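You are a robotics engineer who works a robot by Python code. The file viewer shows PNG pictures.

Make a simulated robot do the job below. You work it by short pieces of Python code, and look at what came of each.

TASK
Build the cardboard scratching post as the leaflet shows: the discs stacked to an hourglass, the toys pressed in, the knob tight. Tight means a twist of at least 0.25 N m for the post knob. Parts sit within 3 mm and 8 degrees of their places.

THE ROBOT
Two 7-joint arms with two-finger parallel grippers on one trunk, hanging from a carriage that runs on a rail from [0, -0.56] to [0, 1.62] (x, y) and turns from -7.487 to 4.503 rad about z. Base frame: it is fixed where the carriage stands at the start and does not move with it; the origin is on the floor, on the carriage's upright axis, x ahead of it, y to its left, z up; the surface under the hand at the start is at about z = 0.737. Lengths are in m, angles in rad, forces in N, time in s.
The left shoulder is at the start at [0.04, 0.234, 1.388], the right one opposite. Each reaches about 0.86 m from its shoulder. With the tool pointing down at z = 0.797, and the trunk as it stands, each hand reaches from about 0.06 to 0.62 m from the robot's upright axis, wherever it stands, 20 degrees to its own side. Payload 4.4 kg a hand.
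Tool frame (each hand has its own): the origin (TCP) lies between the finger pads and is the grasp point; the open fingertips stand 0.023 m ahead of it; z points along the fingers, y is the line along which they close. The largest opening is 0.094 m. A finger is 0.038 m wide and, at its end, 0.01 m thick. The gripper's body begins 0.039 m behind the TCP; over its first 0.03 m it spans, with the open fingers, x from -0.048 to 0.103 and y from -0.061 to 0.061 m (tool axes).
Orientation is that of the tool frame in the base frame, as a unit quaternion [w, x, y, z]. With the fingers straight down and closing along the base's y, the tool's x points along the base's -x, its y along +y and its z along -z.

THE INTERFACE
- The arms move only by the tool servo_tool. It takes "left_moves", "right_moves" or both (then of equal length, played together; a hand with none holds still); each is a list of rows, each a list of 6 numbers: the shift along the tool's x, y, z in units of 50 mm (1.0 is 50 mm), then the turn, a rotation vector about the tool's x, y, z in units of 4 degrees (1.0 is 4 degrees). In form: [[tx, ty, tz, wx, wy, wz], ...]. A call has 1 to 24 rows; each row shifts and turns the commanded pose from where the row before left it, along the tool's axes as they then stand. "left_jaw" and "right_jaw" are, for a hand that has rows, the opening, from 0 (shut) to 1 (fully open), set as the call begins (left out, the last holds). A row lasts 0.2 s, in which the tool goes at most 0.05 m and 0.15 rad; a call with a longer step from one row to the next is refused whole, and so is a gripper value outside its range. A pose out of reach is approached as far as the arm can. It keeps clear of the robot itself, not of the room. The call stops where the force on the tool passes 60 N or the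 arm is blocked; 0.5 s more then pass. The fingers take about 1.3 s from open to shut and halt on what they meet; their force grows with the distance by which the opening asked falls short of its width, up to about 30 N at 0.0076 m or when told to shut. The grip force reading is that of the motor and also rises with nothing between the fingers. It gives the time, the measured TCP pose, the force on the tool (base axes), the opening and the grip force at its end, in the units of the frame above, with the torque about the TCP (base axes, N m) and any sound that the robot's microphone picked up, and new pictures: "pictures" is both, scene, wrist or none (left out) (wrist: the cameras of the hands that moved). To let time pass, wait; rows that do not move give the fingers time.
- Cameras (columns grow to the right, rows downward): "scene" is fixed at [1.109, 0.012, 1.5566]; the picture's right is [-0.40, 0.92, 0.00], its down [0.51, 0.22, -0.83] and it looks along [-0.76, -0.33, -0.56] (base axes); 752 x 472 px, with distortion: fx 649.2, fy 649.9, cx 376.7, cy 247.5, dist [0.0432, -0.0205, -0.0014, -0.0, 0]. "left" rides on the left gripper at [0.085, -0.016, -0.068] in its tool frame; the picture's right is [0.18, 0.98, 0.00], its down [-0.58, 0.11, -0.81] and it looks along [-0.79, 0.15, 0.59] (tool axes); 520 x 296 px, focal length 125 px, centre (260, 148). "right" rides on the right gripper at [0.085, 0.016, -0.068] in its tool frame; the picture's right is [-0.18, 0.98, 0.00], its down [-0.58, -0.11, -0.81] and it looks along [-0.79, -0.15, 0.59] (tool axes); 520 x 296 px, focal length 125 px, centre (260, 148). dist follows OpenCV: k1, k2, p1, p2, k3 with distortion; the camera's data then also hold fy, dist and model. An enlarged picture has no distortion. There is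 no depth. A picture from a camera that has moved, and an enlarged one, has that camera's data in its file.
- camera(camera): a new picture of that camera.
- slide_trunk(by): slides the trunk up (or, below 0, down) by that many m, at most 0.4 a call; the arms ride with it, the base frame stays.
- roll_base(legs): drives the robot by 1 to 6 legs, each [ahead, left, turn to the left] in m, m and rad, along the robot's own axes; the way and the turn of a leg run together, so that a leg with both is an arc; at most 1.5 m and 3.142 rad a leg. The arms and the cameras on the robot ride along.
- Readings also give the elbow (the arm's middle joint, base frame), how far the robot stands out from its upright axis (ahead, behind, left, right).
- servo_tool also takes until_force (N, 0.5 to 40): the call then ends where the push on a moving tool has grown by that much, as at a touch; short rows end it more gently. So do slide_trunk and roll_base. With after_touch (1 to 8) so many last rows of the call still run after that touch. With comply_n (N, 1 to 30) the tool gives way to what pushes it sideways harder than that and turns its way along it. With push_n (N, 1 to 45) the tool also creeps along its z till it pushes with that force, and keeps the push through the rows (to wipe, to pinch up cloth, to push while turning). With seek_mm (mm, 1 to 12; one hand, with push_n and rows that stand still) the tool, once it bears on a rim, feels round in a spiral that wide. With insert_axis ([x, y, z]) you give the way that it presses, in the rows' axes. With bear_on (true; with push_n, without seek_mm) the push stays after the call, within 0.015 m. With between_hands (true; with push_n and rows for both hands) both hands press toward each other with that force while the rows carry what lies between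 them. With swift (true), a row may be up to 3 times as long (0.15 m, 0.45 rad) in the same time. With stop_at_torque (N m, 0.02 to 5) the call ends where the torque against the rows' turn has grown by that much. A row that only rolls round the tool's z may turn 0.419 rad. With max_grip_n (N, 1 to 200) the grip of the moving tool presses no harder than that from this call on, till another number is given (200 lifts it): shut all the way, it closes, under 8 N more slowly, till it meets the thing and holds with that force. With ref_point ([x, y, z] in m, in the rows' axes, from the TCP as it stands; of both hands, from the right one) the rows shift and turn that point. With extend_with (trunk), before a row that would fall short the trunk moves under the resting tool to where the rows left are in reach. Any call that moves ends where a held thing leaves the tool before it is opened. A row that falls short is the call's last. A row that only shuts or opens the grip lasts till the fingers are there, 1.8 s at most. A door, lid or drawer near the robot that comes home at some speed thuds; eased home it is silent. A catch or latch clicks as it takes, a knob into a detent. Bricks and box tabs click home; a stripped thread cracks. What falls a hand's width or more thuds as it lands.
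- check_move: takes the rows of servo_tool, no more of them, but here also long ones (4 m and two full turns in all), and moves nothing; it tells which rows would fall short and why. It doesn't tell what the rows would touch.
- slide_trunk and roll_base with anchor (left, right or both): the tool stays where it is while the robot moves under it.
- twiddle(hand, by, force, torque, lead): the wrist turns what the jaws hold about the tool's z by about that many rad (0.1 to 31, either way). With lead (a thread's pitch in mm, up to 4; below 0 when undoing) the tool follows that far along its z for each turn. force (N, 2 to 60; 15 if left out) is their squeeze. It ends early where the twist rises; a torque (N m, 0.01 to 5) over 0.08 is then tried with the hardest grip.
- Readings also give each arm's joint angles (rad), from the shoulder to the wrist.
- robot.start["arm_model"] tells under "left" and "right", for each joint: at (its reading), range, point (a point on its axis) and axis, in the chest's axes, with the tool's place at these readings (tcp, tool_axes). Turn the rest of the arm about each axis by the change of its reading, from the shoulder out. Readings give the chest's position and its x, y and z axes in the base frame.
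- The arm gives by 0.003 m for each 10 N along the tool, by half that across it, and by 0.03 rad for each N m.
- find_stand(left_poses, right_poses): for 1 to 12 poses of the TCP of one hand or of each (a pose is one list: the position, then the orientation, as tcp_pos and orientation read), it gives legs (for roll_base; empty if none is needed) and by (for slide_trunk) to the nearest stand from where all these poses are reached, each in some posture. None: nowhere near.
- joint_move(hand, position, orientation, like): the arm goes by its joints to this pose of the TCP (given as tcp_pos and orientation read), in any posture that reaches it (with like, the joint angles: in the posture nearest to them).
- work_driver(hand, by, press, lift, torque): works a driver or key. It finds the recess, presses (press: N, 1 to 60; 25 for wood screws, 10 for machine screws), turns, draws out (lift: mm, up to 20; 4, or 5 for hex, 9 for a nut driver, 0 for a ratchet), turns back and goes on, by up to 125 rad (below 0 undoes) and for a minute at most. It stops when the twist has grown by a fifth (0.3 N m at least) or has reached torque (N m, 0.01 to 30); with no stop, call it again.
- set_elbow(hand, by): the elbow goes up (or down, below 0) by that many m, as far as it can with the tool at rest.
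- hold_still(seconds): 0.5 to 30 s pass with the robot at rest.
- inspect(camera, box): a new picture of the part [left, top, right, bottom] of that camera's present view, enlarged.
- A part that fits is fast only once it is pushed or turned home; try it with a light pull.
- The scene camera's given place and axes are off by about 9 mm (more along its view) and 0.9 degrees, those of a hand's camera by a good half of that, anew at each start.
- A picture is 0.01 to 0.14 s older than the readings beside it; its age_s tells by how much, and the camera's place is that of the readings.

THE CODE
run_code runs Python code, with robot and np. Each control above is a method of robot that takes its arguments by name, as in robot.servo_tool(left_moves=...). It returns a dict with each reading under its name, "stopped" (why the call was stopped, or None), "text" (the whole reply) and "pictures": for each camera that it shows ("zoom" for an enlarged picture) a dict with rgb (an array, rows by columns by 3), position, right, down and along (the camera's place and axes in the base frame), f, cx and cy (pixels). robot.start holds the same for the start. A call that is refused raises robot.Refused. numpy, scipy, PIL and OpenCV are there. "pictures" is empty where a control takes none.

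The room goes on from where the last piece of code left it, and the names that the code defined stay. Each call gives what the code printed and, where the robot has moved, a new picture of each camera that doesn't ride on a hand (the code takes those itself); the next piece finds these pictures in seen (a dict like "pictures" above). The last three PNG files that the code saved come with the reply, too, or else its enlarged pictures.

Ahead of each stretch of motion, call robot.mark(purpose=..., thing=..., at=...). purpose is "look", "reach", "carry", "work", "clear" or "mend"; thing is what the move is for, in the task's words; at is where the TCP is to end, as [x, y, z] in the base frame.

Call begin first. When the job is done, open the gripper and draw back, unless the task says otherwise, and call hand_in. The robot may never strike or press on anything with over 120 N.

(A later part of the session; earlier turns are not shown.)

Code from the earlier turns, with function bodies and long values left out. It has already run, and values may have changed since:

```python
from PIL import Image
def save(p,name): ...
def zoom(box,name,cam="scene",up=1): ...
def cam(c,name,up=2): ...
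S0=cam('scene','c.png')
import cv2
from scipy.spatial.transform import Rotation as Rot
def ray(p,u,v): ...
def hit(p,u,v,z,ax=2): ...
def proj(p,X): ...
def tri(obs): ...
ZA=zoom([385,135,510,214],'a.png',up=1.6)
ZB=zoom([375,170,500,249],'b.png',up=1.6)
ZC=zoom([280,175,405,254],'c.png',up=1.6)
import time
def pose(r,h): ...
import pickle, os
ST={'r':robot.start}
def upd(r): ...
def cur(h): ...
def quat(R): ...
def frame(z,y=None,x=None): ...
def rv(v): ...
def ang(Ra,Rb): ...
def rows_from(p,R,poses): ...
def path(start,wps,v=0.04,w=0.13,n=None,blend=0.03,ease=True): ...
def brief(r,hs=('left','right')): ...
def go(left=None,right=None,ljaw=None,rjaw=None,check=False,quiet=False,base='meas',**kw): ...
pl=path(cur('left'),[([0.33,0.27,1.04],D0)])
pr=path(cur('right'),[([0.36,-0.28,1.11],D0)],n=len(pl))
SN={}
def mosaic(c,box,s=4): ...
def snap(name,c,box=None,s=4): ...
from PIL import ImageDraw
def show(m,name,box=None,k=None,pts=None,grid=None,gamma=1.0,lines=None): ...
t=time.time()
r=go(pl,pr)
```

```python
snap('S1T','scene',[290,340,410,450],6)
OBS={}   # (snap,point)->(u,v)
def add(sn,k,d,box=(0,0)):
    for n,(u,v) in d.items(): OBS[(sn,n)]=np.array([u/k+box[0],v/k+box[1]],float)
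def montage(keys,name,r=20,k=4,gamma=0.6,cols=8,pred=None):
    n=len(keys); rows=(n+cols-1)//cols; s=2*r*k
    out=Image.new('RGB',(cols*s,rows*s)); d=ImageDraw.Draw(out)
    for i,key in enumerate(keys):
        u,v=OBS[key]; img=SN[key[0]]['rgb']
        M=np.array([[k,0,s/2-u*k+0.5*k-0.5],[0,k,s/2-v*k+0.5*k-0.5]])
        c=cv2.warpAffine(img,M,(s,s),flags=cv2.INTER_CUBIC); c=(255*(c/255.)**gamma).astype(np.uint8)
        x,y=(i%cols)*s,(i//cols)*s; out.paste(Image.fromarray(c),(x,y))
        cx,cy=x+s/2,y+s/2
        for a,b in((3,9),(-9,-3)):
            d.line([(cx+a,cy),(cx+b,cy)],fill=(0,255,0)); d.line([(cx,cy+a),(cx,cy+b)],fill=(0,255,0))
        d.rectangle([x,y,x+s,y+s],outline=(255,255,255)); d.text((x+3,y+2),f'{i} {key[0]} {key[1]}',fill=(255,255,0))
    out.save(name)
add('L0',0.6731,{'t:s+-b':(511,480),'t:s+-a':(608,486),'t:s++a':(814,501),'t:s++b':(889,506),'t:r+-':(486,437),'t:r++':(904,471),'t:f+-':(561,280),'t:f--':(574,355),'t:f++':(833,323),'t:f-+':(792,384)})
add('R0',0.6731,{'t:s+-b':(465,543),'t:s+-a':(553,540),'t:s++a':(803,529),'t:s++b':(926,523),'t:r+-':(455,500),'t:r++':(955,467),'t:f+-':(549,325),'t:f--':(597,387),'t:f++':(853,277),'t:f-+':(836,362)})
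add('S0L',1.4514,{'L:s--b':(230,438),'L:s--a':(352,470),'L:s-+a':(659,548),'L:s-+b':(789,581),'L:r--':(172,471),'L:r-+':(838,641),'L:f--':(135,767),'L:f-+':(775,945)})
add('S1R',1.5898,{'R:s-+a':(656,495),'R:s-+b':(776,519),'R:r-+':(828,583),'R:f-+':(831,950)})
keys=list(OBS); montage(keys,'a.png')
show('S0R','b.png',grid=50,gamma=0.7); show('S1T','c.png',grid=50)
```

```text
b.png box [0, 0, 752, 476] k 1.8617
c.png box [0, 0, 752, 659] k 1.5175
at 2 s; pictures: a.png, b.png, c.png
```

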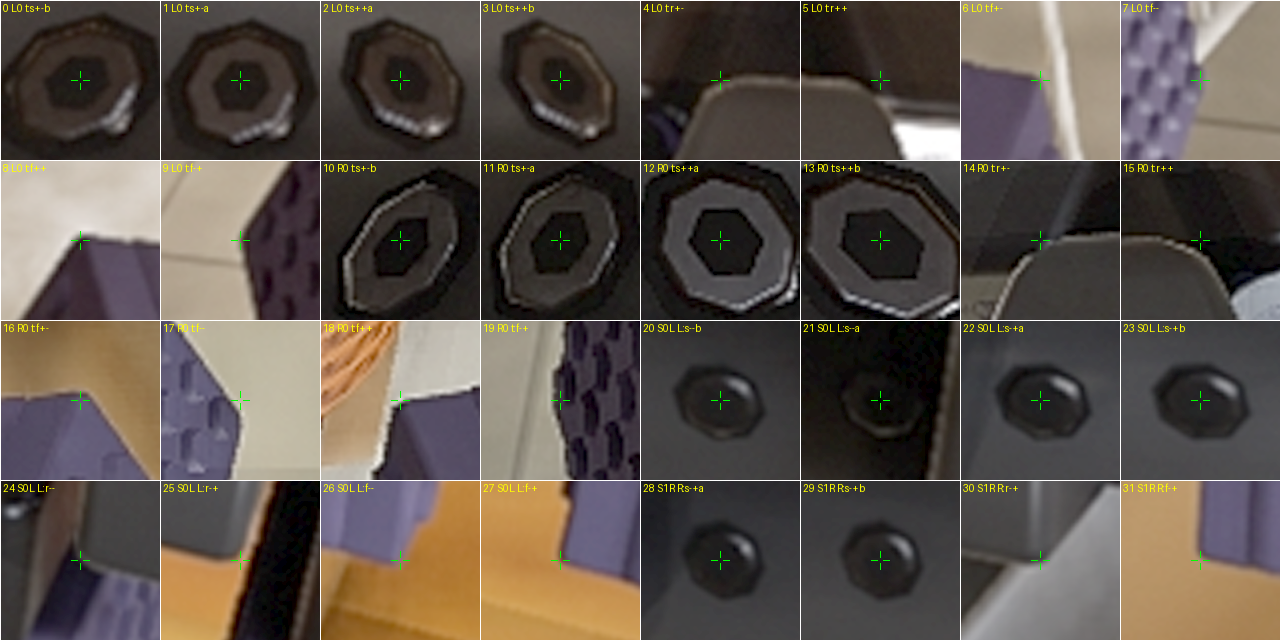

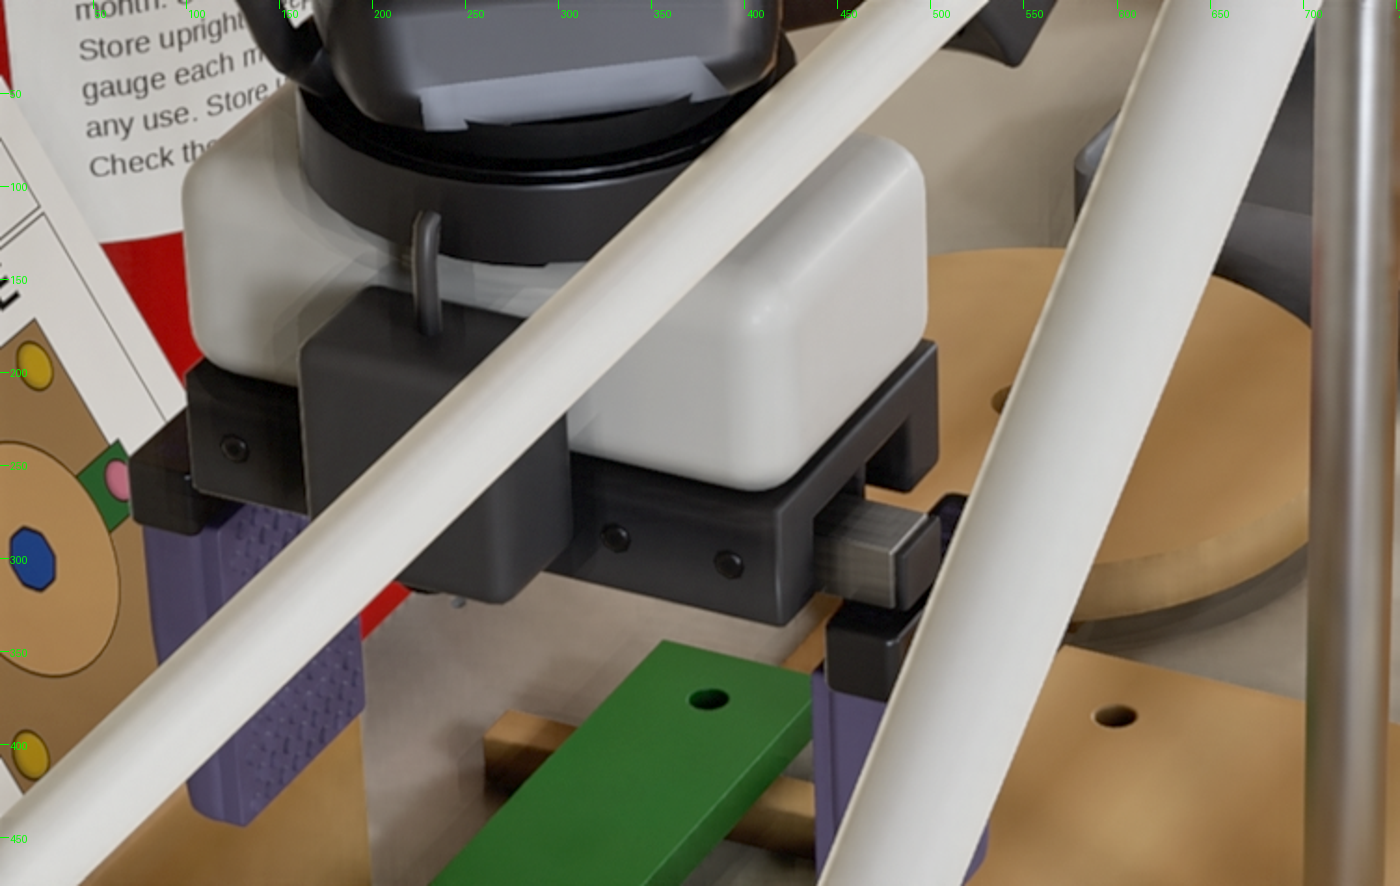

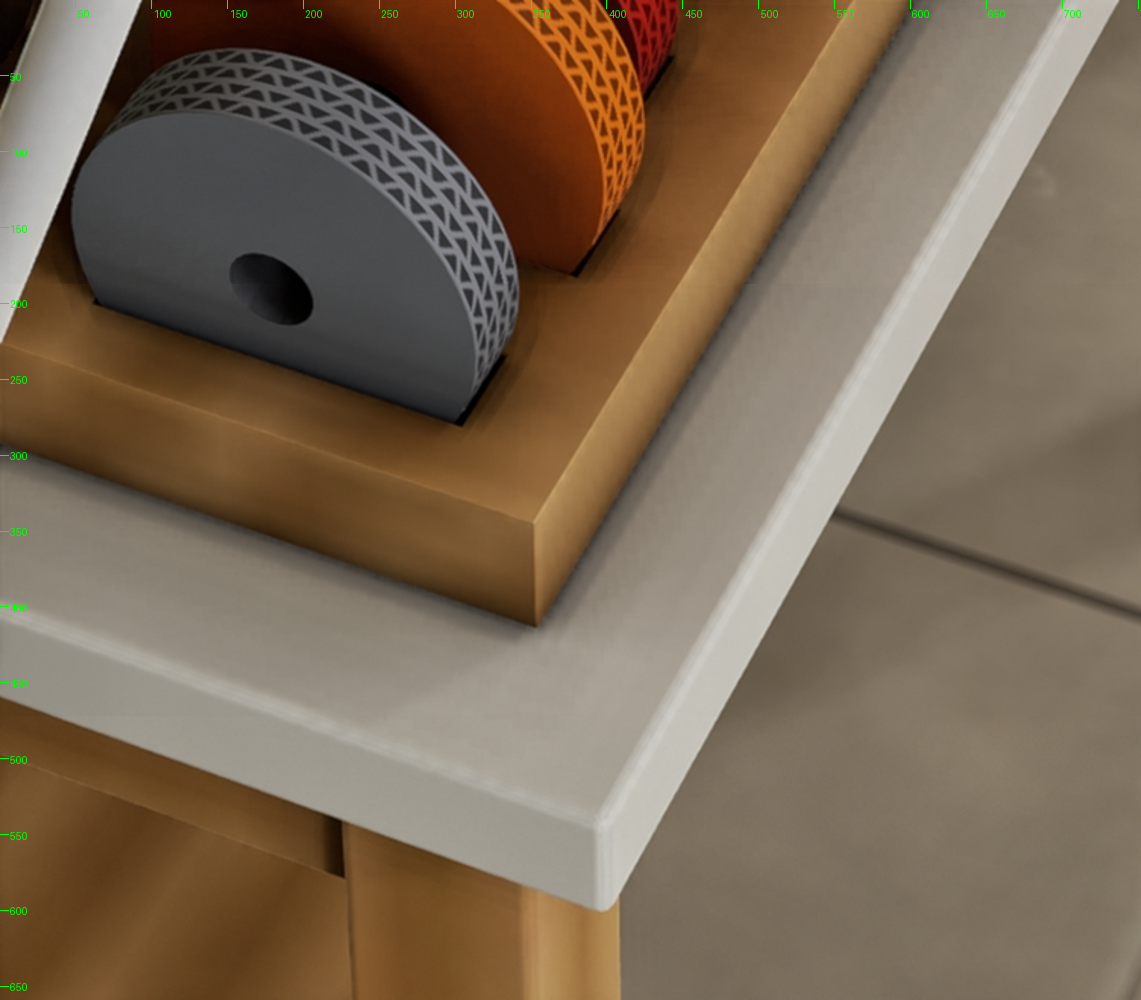

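```python
from scipy.optimize import least_squares
from scipy.sparse import lil_matrix
def nudge(keys,d,k=4):
    for i,(a,b) in d.items(): OBS[keys[i]]=OBS[keys[i]]+np.array([a,b])/k
nudge(keys,{0:(-3,4),1:(1,4),2:(2,0),3:(1,0),6:(-3,-3),7:(1,-2),8:(-3,-3),11:(-1,2),12:(6,3),13:(2,4),16:(3,-6),17:(0,12),18:(-3,3),19:(-3,0),20:(0,1),21:(2,1),22:(3,2),23:(2,1),26:(3,3),28:(4,0),29:(1,0)})
add('S0R',1.8617,{'R:s--b':(234,448),'R:s-+a':(615,538),'R:s-+b':(729,564),'R:r-+':(782,627),'R:f--':(244,826),'R:f+-':(365,712)})
add('S1T',1.5175,{'tabc':(603,822),'rackc':(535,520)})
add('L0',0.6731,{'tabc':(444,133),'foot':(636,62),'rackc':(362,83),'foot2':(630,284)})
add('L1',0.6731,{'tabc':(172,184),'foot':(505,90)})
add('R1',0.6731,{'foot':(753,100),'foot2':(761,290)})
GP0=np.array([0.028,0.022,0.04,-0.046, 0.027,0.05,-0.039, 0.019,0.0,0.023]); GPS=np.array([.01,.01,.01,.01,.01,.01,.001,.001,.0007,.0005])
def toolpt(n,g,w):
    sx=1 if n[1]=='+' else -1; sy=1 if n[2]=='+' else -1
    if n[0]=='s': return np.array([sx*g[0],sy*(g[1] if n[3]=='a' else g[2]),g[3]])
    if n[0]=='r': return np.array([sx*g[4],sy*g[5],g[6]])
    if n[0]=='f': return np.array([sx*g[7],sy*(w/2+g[8]),g[9]])
CAL={'scene':np.zeros(6),'left':np.zeros(6),'right':np.zeros(6)}; DP={}; WP={}; GP=GP0.copy()
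def tp(m,h,dp=None):
    p,R=m['poses'][h]
    if dp is not None: return p+dp[3:],rv(dp[:3])@R
    return p,R
# nominal hand camera in its tool frame (mean over snaps)
def nominal(h):
    ms=[m for m in SN.values() if m['cam']==h]
    P=np.mean([m['poses'][h][1].T@(m['position']-m['poses'][h][0]) for m in ms],0)
    Q=Rot.from_matrix([m['poses'][h][1].T@np.stack([m['right'],m['down'],m['along']],1) for m in ms]).mean().as_matrix()
    return P,Q
NOM={h:nominal(h) for h in('left','right')}
print(NOM)
def campose(m,cal=None,dp=None):
    cal=CAL if cal is None else cal; c=cal[m['cam']]
    C=Rot.from_matrix(np.stack([m['right'],m['down'],m['along']],1)).as_matrix()
    if m['cam']=='scene': return m['position']+c[3:], rv(c[:3])@C
    P,Q=NOM[m['cam']]
    R=C@Q.T; p=m['position']-R@P      # tool pose from the camera data (finer than the rounded quaternion)
    if dp is not None: p=p+dp[3:]; R=rv(dp[:3])@R
    return p+R@(P+c[3:]), R@rv(c[:3])@Q
def toolpose(m,dp=None):
    C=Rot.from_matrix(np.stack([m['right'],m['down'],m['along']],1)).as_matrix(); P,Q=NOM[m['cam']]
    R=C@Q.T; p=m['position']-R@P
    if dp is not None: p=p+dp[3:]; R=rv(dp[:3])@R
    return p,R
def pkey(m,h): return (h,)+tuple(np.round(m['poses'][h][0],4))
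def C(n,usedp=True):
    m=SN[n] if isinstance(n,str) else n
    p,R=campose(m,dp=DP.get(pkey(m,m['cam'])) if (m['cam']!='scene' and usedp) else None)
    return dict(position=p,right=R[:,0],down=R[:,1],along=R[:,2],f=m['f'],cx=m['cx'],cy=m['cy'],rgb=m['rgb'])
SIG={}; PRI={}
def BA(verbose=True,sp=0.0007,sr=0.002):
    global GP
    obs=list(OBS.items()); cnt={}
    for (s,n),uv in obs:
        if ':' not in n: cnt.setdefault(n,[]).append((s,uv))
    wn=[n for n in cnt if len(cnt[n])>=2]
    obs=[o for o in obs if ':' in o[0][1] or o[0][1] in wn]
    for n in wn:
        if n not in WP: WP[n]=tri([(C(s),*uv) for s,uv in cnt[n]])[0]
    pk=[]
    def hand_of(s,n):
        m=SN[s]; out=[]
        if n[:2]=='t:': return out
        if m['cam']!='scene': out.append(pkey(m,m['cam']))
        if n[:2] in('L:','R:'): out.append(pkey(m,'left' if n[0]=='L' else 'right'))
        return out
    for (s,n),uv in obs:
        for k in hand_of(s,n):
            if k not in pk: pk.append(k)
    cams=['scene','left','right']; iG=18; iP=iG+len(GP0); iW=iP+6*len(pk)
    x0=np.concatenate([CAL[c] for c in cams]+[GP]+[DP.get(k,np.zeros(6)) for k in pk]+[WP[n] for n in wn])
    pi={k:iP+6*i for i,k in enumerate(pk)}; wi={n:iW+3*i for i,n in enumerate(wn)}
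    pri=[(n,a,v,sg) for n in wn if n in PRI for a,v,sg in PRI[n]]
    def res(x):
        cal={c:x[6*i:6*i+6] for i,c in enumerate(cams)}; g=x[iG:iP]; out=[]; cp={}
        for (s,n),uv in obs:
            m=SN[s]
            if n[:2]=='t:':
                P,Q=NOM[m['cam']]; c=cal[m['cam']]; p,R=P+c[3:],rv(c[:3])@Q; X=toolpt(n[2:],g,m['width'][m['cam']])
            else:
                if s not in cp:
                    k=pkey(m,m['cam']) if m['cam']!='scene' else None
                    cp[s]=campose(m,cal,x[pi[k]:pi[k]+6] if k in pi else None)
                p,R=cp[s]
                if ':' in n:
                    h='left' if n[0]=='L' else 'right'; k=pi[pkey(m,h)]; q,Q=tp(m,h,x[k:k+6]); X=q+Q@toolpt(n[2:],g,m['width'][h])
                else: X=x[wi[n]:wi[n]+3]
            c=R.T@(X-p); e=np.array([m['f']*c[0]/c[2]+m['cx'],m['f']*c[1]/c[2]+m['cy']])-uv
            sg=SIG.get(n,1.0)
            if ':' in n: sg={'s':1.0,'r':4.0,'f':2.5}[n[2]]
            out.append(e/sg)
        out=list(np.concatenate(out))
        for i,c in enumerate(cams): out+=list(x[6*i:6*i+3]/(0.016 if i==0 else 0.01))+list(x[6*i+3:6*i+6]/(0.01 if i==0 else 0.006))
        out+=list((g-GP0)/GPS)
        for k in pk: out+=list(x[pi[k]:pi[k]+3]/sr)+list(x[pi[k]+3:pi[k]+6]/sp)
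        for n,a,v,sg in pri: out.append((x[wi[n]+a]-v)/sg)
        return np.array(out)
    nr=len(res(x0)); S=lil_matrix((nr,len(x0)),dtype=int)
    for j,((s,n),uv) in enumerate(obs):
        ci=6*cams.index(SN[s]['cam']); cols=list(range(ci,ci+6))
        for k in hand_of(s,n): cols+=list(range(pi[k],pi[k]+6))
        cols+=list(range(iG,iP)) if ':' in n else list(range(wi[n],wi[n]+3))
        for c in cols: S[2*j,c]=1; S[2*j+1,c]=1
    for i in range(iW): S[2*len(obs)+i,i]=1
    for j,(n,a,v,sg) in enumerate(pri): S[2*len(obs)+iW+j,wi[n]+a]=1
    from scipy.optimize._numdiff import approx_derivative, group_columns
    S=S.tocsr(); grp=group_columns(S); x=x0.copy(); no=2*len(obs); lam=1e-6
    def wts(r):
        w=np.ones(nr); e=np.linalg.norm(r[:no].reshape(-1,2),axis=1); w[:no]=np.repeat(1/np.sqrt(1+(e/2.5)**2),2) if it>2 else 1; return w
    for it in range(14):
        r=res(x); w=wts(r); J=approx_derivative(res,x,method='2-point',abs_step=1e-6,sparsity=(S,grp)).toarray()*w[:,None]
        H=J.T@J
        for _ in range(8):
            dx=-np.linalg.solve(H+lam*np.diag(np.diag(H)),J.T@(r*w))
            if np.sum((res(x+dx)*w)**2)<=np.sum((r*w)**2)+1e-9: x=x+dx; lam=max(lam/10,1e-12); break
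            lam*=30
    r=res(x); sd=np.sqrt(np.diag(np.linalg.inv(H)))
    for i,c in enumerate(cams):
        CAL[c]=x[6*i:6*i+6]; print(c,'deg',np.degrees(CAL[c][:3]).round(2),'mm',(CAL[c][3:]*1000).round(1),'sd',np.degrees(sd[6*i:6*i+3]).round(2),(sd[6*i+3:6*i+6]*1000).round(1))
    GP=x[iG:iP]; print('grip',(GP*1000).round(1))
    for k in pk:
        DP[k]=x[pi[k]:pi[k]+6]
        if verbose: print(k[0],np.array(k[1:]),np.degrees(DP[k][:3]).round(2),(DP[k][3:]*1000).round(1))
    for n in wn:
        WP[n]=x[wi[n]:wi[n]+3]
        if verbose and n[0]!='#': print(n,WP[n],'sd',(sd[wi[n]:wi[n]+3]*1000).round(1))
    e=r[:no].reshape(-1,2); en=np.linalg.norm(e,axis=1); print('n',len(obs),'median',np.median(en).round(2),'big:',[(obs[j][0],e[j].round(1).tolist()) for j in np.argsort(-en)[:12] if en[j]>2.5])
SIG.update(tabc=3,foot=2.5,foot2=2.5,rackc=2)
BA()
```

```text
{'left': (array([ 0.0852, -0.016 , -0.0679]), array([[ 0.1808, -0.5816, -0.7931],
       [ 0.9835,  0.1075,  0.1453],
       [ 0.0007, -0.8064,  0.5914]])), 'right': (array([ 0.0855,  0.0175, -0.0684]), array([[-0.1852, -0.5832, -0.791 ],
       [ 0.9827, -0.1099, -0.1491],
       [ 0.    , -0.8049,  0.5934]]))}
scene deg [ 0.89 -0.58 -0.21] mm [ 4.2 10.7 -6.1] sd [0.12 0.3  0.17] [3.5 2.6 4.2]
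left deg [-0.11 -0.19 -0.28] mm [ 6.   0.3 -4.8] sd [0.09 0.33 0.18] [0.8 0.3 0.7]
right deg [ 0.42 -0.03 -0.03] mm [-2.6 -1.7  5.5] sd [0.09 0.31 0.22] [0.7 0.3 0.7]
grip [ 25.9  21.6  39.4 -48.1  24.9  47.2 -39.1  18.2   0.8  23. ]
left [ 0.4454 -0.0506  1.0096] [ 0.01 -0.02 -0.01] [ 0.  -0.3 -0. ]
right [ 0.358  -0.2798  1.1101] [ 0.02 -0.    0.01] [-0.1  0.3 -0. ]
right [ 0.3141 -0.4259  0.9809] [ 0.   -0.01 -0.  ] [ 0.1 -0.1  0. ]
left [0.3298 0.2707 1.0411] [-0.01  0.02 -0.01] [-0. -0.  0.]
tabc [ 0.4976 -0.2721  0.716 ] sd [1.7 1.7 2.8]
rackc [ 0.4637 -0.3011  0.7461] sd [1.5 1.5 2.5]
foot [ 0.5477 -0.1793  0.0023] sd [ 6.5  3.7 15.4]
foot2 [ 1.1624 -0.1807 -0.015 ] sd [46.7  5.8 63.2]
n 48 median 0.32 big: []
at 2 s; pictures: none, as the robot has not moved
```

```python
def CZ(z,cam='scene'):
    m=dict(z); m['cam']=cam; p,R=campose(m); o=dict(z); o.update(position=p,right=R[:,0],down=R[:,1],along=R[:,2]); return o
Sc=CZ(S0)
print('airer top',hit(C('S1R'),585/1.5898,120/1.5898,0.548,0),hit(Sc,57,52,0.548,0),'cross',hit(Sc,257,432,0.548,0))
for n,(u,v) in dict(tab_corner_far=(997/2,351/2),base_c1=(893/2,457/2),base_c2=(822/2,565/2),post=(766/2,483/2),rack2=(808/2,603/2),knob=(938/2,350/2),green=(630/2,450/2),plate=(352,185),leaf_bl=(163,315),leaf_br=(290,200)).items():
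    print(n,hit(Sc,u,v,0.717),hit(Sc,u,v,0.74))
print('door',hit(Sc,405,157,0.717),hit(Sc,360,143,0.717),'floor edge',hit(Sc,480,345,0),hit(Sc,740,425,0))
for zz in (0.95,0.98,1.0,1.03): print(zz,hit(Sc,384.5,141,zz))
r=robot.find_stand(left_poses=[[0.42,-0.5,0.82]+quat(frame([0,0,-1],x=[0,1,0]))],right_poses=[[-0.42,-0.45,0.74]+quat(frame([0,0,-1],x=[0,1,0]))]); print(r['text'])
```

```text
airer top [ 0.548  -0.2039  1.2881] [ 0.548  -0.633   1.2863] cross [ 0.548  -0.4217  0.6962]
tab_corner_far [-0.4214 -0.2738  0.717 ] [-0.3791 -0.2656  0.74  ]
base_c1 [-0.1207 -0.3198  0.717 ] [-0.0867 -0.3103  0.74  ]
base_c2 [ 0.1041 -0.3233  0.717 ] [ 0.132  -0.3137  0.74  ]
post [-0.0108 -0.4346  0.717 ] [ 0.0202 -0.422   0.74  ]
rack2 [ 0.1674 -0.3143  0.717 ] [ 0.1935 -0.305   0.74  ]
knob [-0.3921 -0.3463  0.717 ] [-0.3505 -0.3361  0.74  ]
green [-0.0086 -0.6069  0.717 ] [ 0.0224 -0.5895  0.74  ]
plate [-0.2159 -0.6077  0.717 ] [-0.1792 -0.5903  0.74  ]
leaf_bl [ 0.3938 -0.7256  0.717 ] [ 0.4136 -0.7049  0.74  ]
leaf_br [-0.0842 -0.7164  0.717 ] [-0.0511 -0.696   0.74  ]
door [-0.4191 -0.5394  0.717 ] [-0.4473 -0.6901  0.717 ] floor edge [-0.5355 -0.2816  0.    ] [-0.519   0.5207  0.    ]
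0.95 [-0.041  -0.4479  0.95  ]
0.98 [ 0.0167 -0.4244  0.98  ]
1.0 [ 0.0551 -0.4087  1.    ]
1.03 [ 0.1128 -0.3852  1.03  ]
legs: [[0.0001, -0.3747, 0.0]]
by: -0.2
at 2 s; pictures: scene
```

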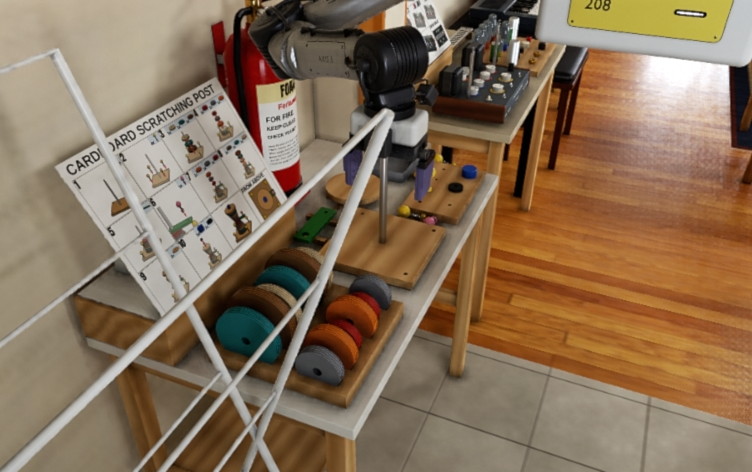

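```python
AM=robot.start['arm_model']
def fk(h,q,chest):
    """returns joint points, axes, tcp pose in base frame. chest=(pos,R)"""
    m=AM[h]; R=np.eye(3); t=np.zeros(3); pts=[]; axs=[]
    for i in range(7):
        p=np.array(m['point'][i]); a=np.array(m['axis'][i]); a=a/np.linalg.norm(a)
        pts.append(R@p+t); axs.append(R@a)
        Ri=rv(a*(q[i]-m['at'][i])); t=t+R@(p-Ri@p); R=R@Ri
    tcp=R@np.array(m['tcp'])+t; T=R@np.array(m['tool_axes']).T
    cp,cR=chest
    return np.array(pts)@cR.T+cp, np.array(axs)@cR.T, cR@tcp+cp, cR@T
def chest_now():
    r=ST['r']; return np.array(r['chest position']),np.array(r['chest axes']).T
def mkchest(y,head,z): return np.array([0,y,z]),rv([0,0,head])
LO=np.array(AM['left']['range'])[:,0]; HI=np.array(AM['left']['range'])[:,1]
def ik_step(h,q,chest,p,R,kn=0.0,it=6):
    q=np.array(q,float)
    for k in range(it):
        pts,axs,t,T=fk(h,q,chest)
        J=np.vstack([np.cross(axs,t-pts).T,axs.T*0.3]); e=np.concatenate([p-t,0.3*Rot.from_matrix(R@T.T).as_rotvec()])
        Wm=np.ones(7)
        for _ in range(3):
            Jw=J*Wm; Ji=Jw.T@np.linalg.inv(Jw@Jw.T+1e-5*np.eye(6)); dq=Wm*(Ji@e)
            if k==0 and kn: dq+=(np.eye(7)-Ji@Jw)@(kn*Wm*((LO+HI)/2-q)/((HI-LO)/2)**2)
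            bad=((q+dq>HI-0.02)&(dq>0))|((q+dq<LO+0.02)&(dq<0))
            if not (bad&(Wm>0)).any(): break
            Wm[bad]=0
        mx=np.abs(dq).max()
        if mx>0.3: dq*=0.3/mx
        q=np.clip(q+dq,LO+0.02,HI-0.02)
    pts,axs,t,T=fk(h,q,chest)
    return q,np.linalg.norm(p-t),ang(R,T),pts
for h,ps in(('left',pl),('right',pr)):
    print(h,'actual',ST['r'][h+'_joint angles'],ST['r'][h+'_elbow'], fk(h,ST['r'][h+'_joint angles'],chest_now())[2])
    for kn in(0,0.05,0.2,0.5):
        q=robot.start[h+'_joint angles']
        for p,R in ps: q,ep,er,pts=ik_step(h,q,chest_now(),p,R,kn)
        print(kn,q.round(3),pts[3],round(ep,4))
```

```text
left actual [0.49, 1.049, -0.962, 2.297, 0.969, -1.593, 1.079] [0.1541, 0.546, 1.2104] [0.3312 0.2704 1.0395]
0 [ 0.207  0.883 -0.588  2.301  0.869 -1.803  0.926] [0.1177 0.5125 1.1469] 0.0
0.05 [ 0.24   0.913 -0.636  2.301  0.887 -1.771  0.952] [0.1231 0.519  1.1565] 0.0
0.2 [ 0.337  0.98  -0.768  2.301  0.926 -1.694  1.014] [0.1368 0.5329 1.1807] 0.0
0.5 [ 0.49   1.049 -0.963  2.301  0.967 -1.597  1.084] [0.1547 0.5458 1.2111] 0.0
right actual [0.517, 1.0, -0.721, 2.316, 1.121, -1.81, 1.026] [0.1699, -0.5386, 1.207] [ 0.3584 -0.2796  1.1098]
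0 [ 0.449  0.949 -0.623  2.31   1.094 -1.874  0.992] [ 0.1645 -0.5284  1.1884] 0.0
0.05 [ 0.469  0.964 -0.651  2.31   1.103 -1.855  1.002] [ 0.1662 -0.5317  1.1944] 0.0
0.2 [ 0.524  1.001 -0.726  2.31   1.125 -1.806  1.027] [ 0.1705 -0.5389  1.2092] 0.0
0.5 [ 0.606  1.045 -0.833  2.31   1.151 -1.744  1.056] [ 0.1763 -0.547   1.2284] 0.0
at 2 s; pictures: none, as the robot has not moved
```

```python
robot.mark(purpose="reach",thing="yellow toy",at=[-0.18,-0.42,1.11])
r=upd(robot.roll_base(legs=[[0,0,-1.309]])); print(r['text'])
snap('R2','right',[0,0,520,222]); snap('L2','left',[0,0,520,222])
show('R2','a.png'); show('L2','b.png')
```

```text
clock: 5.9
left_tcp_pos: [0.3512, -0.2437, 1.0407]
left_orientation: [0.0, 0.601, 0.799, 0.0]
left_wrist_force: [-0.4, 0.4, 0.6]
left_moment: [0.0, -0.02, -0.01]
left_gripper_width: 0.0942
left_gripper_force: 0.1
left_joint angles: [0.49, 1.047, -0.962, 2.295, 0.969, -1.597, 1.079]
left_elbow: [0.5686, 0.0022, 1.2115]
right_tcp_pos: [-0.1693, -0.4222, 1.1099]
right_orientation: [0.0, 0.601, 0.799, 0.001]
right_wrist_force: [-1.0, 0.0, -0.5]
right_moment: [-0.01, -0.06, 0.0]
right_gripper_width: 0.094
right_gripper_force: 0.0
right_joint angles: [0.515, 1.0, -0.719, 2.314, 1.121, -1.808, 1.025]
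right_elbow: [-0.4726, -0.3118, 1.2103]
trunk travel left (down, up): [-0.525, 0.245]
robot x, y, heading: [0.0011, 0.0034, -1.288]
stands out: [0.411, 0.094, 0.622, 0.618]
chest position: [0.0003, -0.0003, 1.3871]
chest axes: [[0.2765, -0.961, 0.0], [0.961, 0.2765, -0.0002], [0.0002, 0.0001, 1.0]]
a.png box [0, 0, 2080, 888] k 0.6731
b.png box [0, 0, 2080, 888] k 0.6731
at 6 s; pictures: scene, a.png, b.png
```

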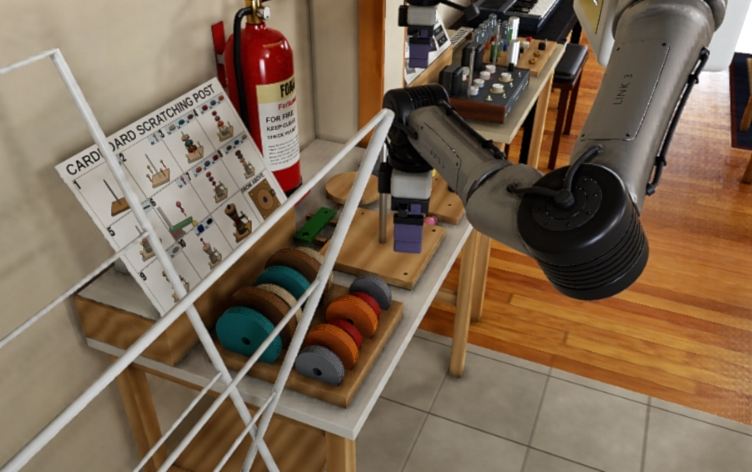

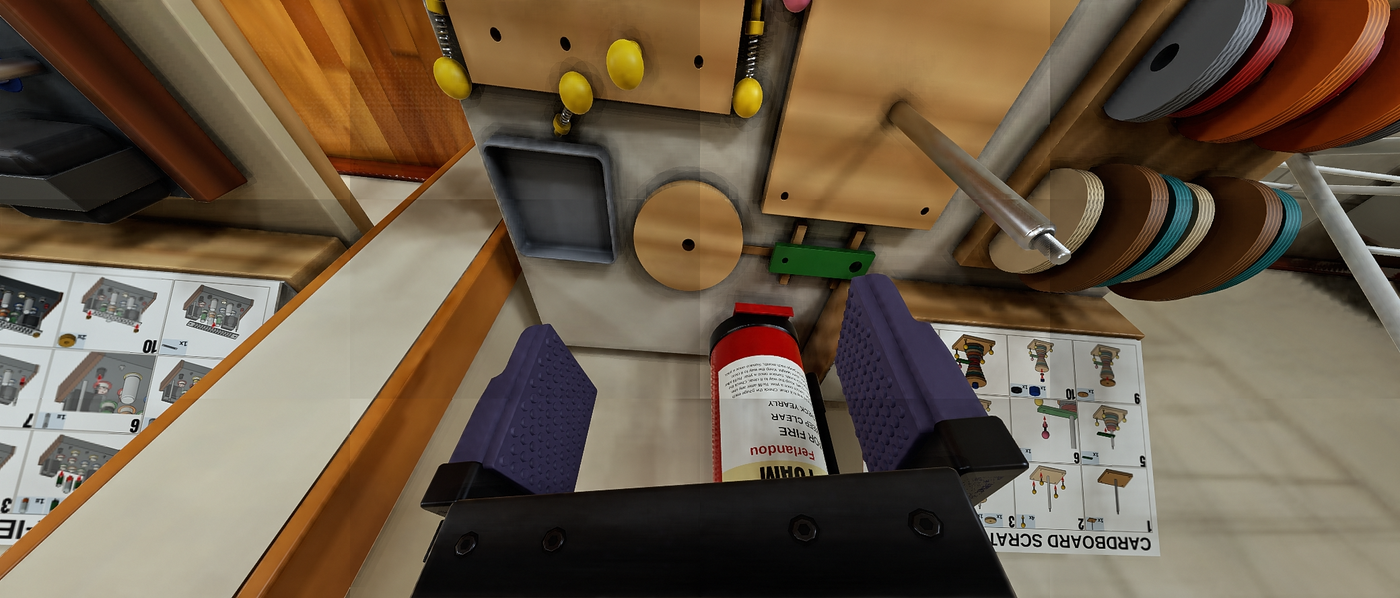

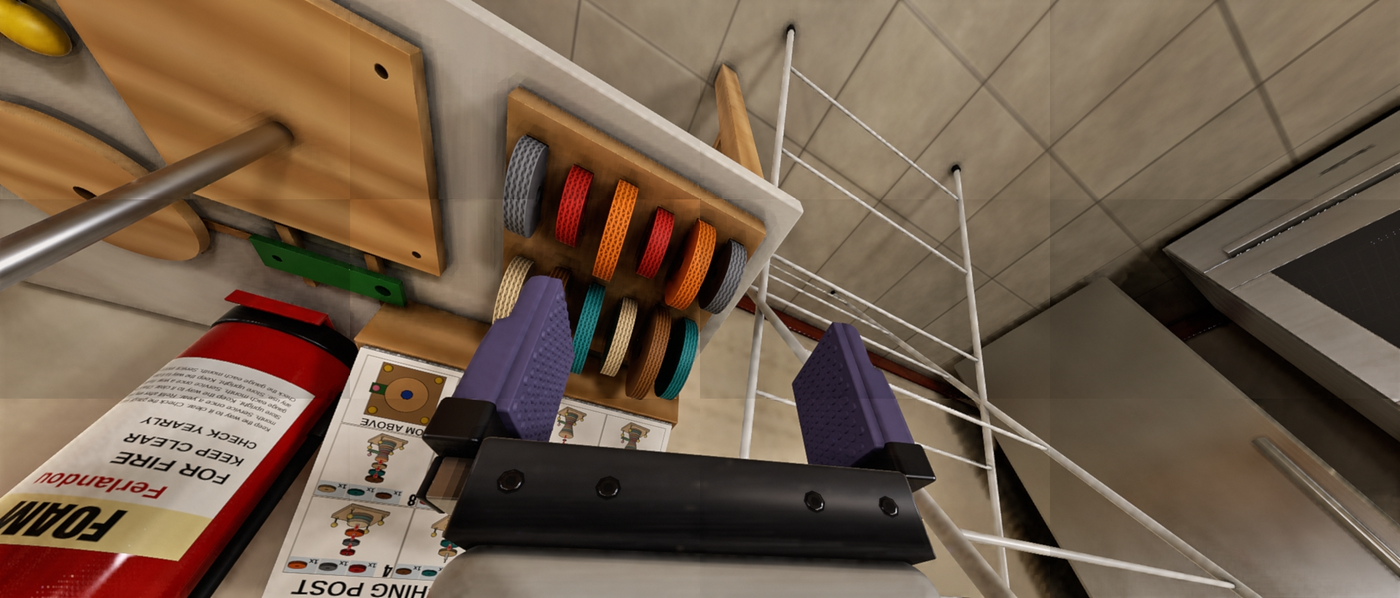

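```python
for n,z in(('ZA',ZA),('ZB',ZB),('ZC',ZC)):
    m=dict(z); m.update(cam='scene',rgb=np.asarray(z['rgb']),poses=SN['S0L']['poses'],width=SN['S0L']['width']); SN[n]=m
snap('S2B','scene',[285,165,450,292],6)
show('R2','a.png',[600,0,1300,450],k=2); show('R2','b.png',[1100,0,1800,500],k=2); show('S2B','c.png',k=1.3)
```

```text
a.png box [600, 0, 1300, 450] k 2
b.png box [1100, 0, 1800, 500] k 2
c.png box [0, 0, 990, 761] k 1.3
at 6 s; pictures: a.png, b.png, c.png
```

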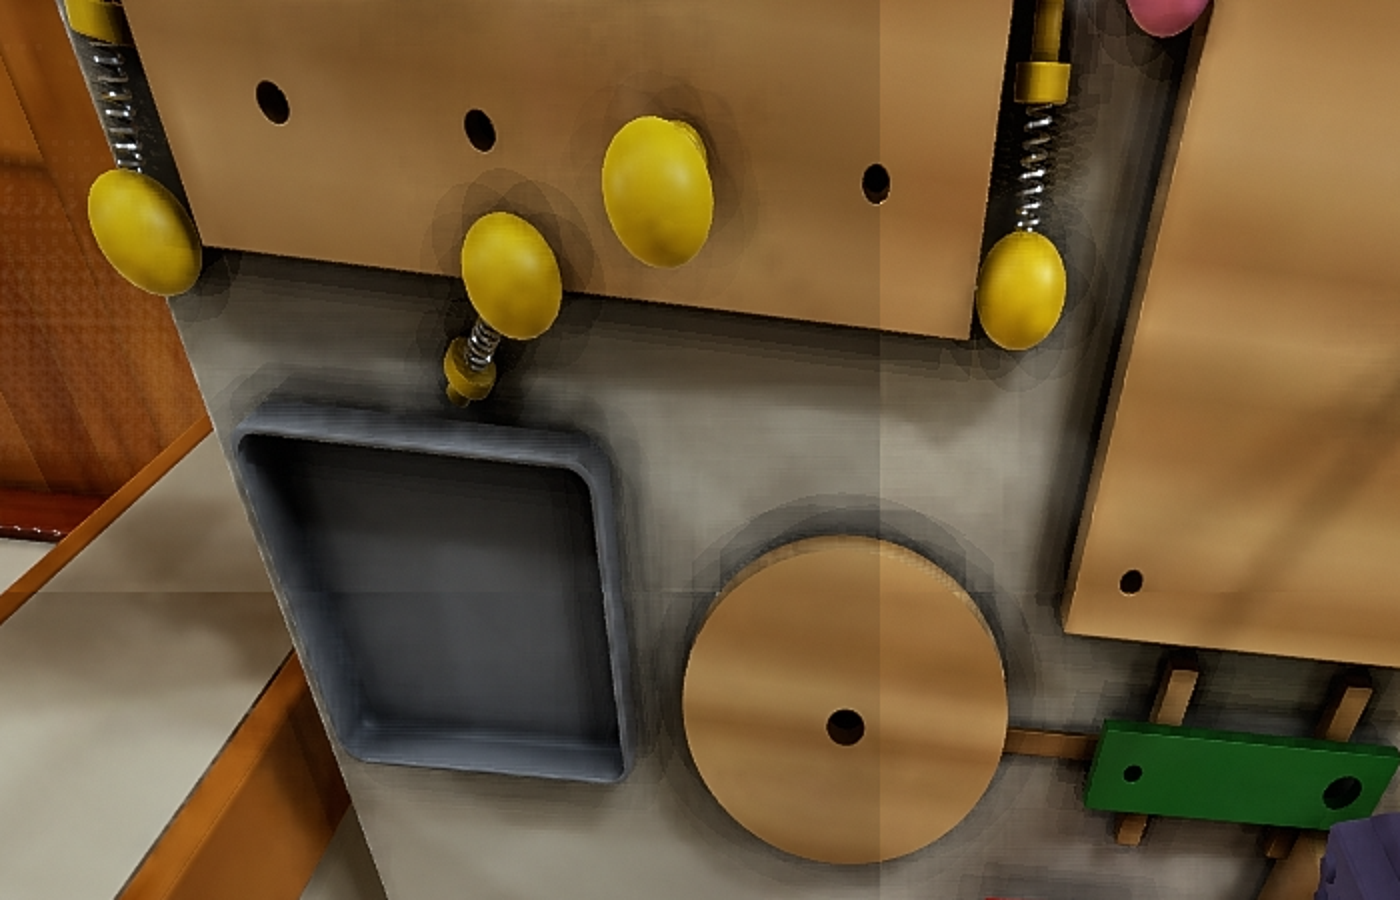

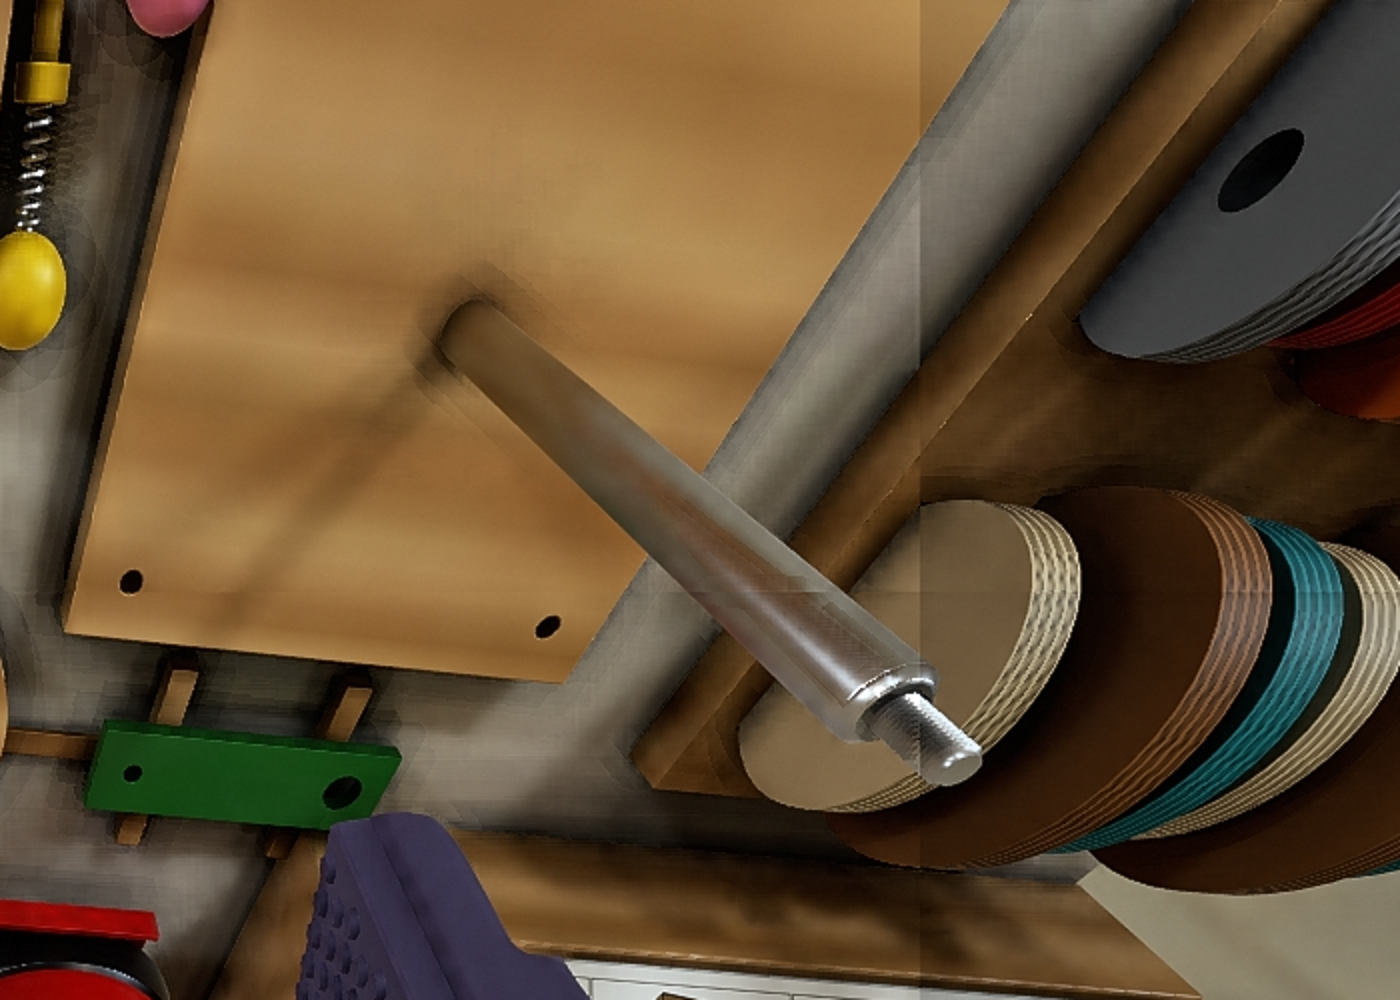

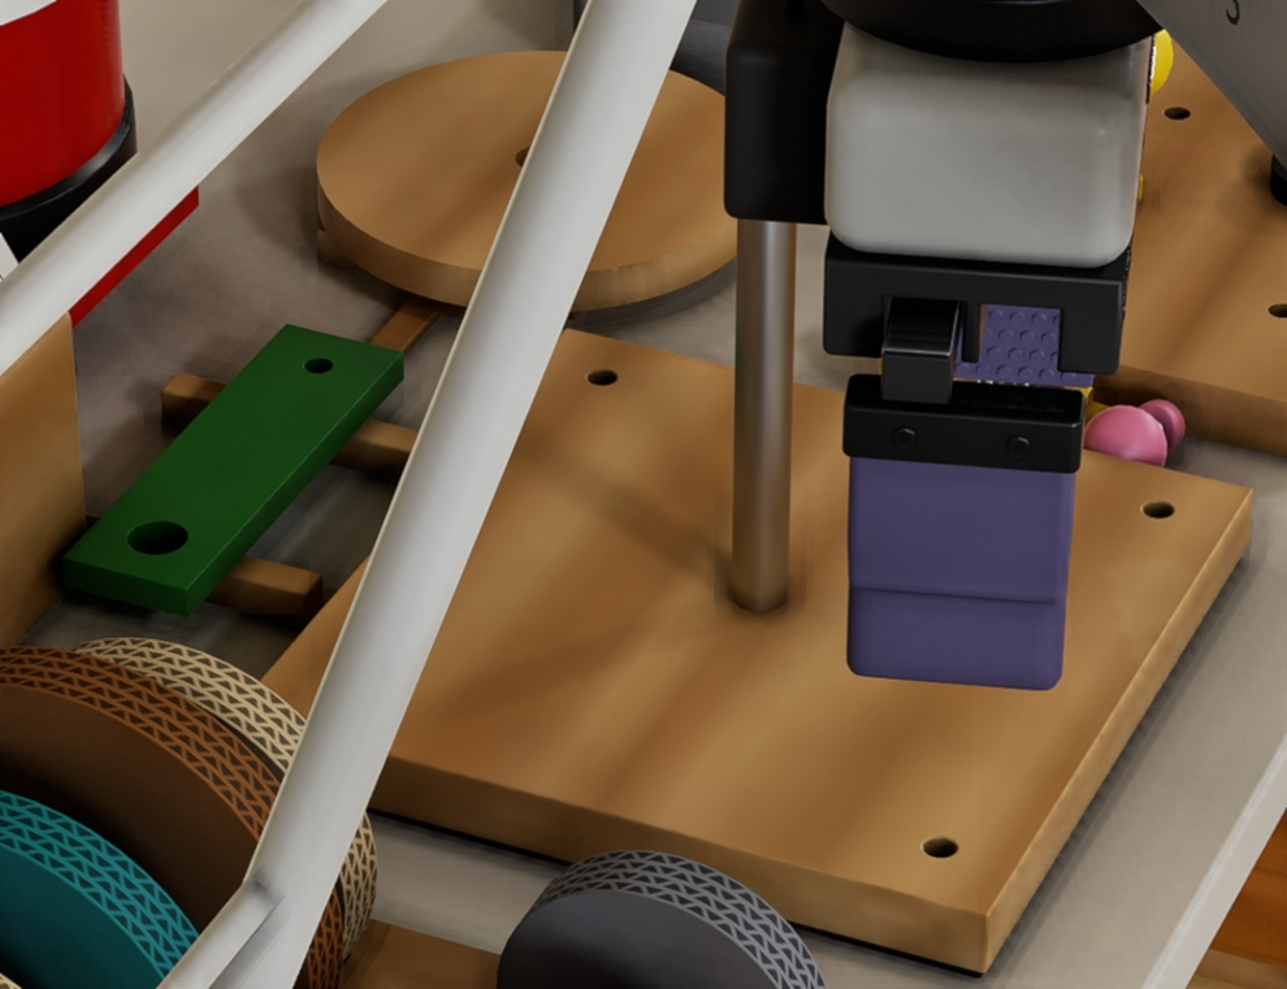

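```python
show('L2','a.png',[0,0,700,500],k=2); show('L2','b.png',[700,100,1250,650],k=1.8)
z=zoom([122,160,192,215],'c.png',cam='left',up=2.4)
```

```text
a.png box [0, 0, 700, 500] k 2
b.png box [700, 100, 1250, 650] k 1.8
at 6 s; pictures: a.png, b.png, c.png
```

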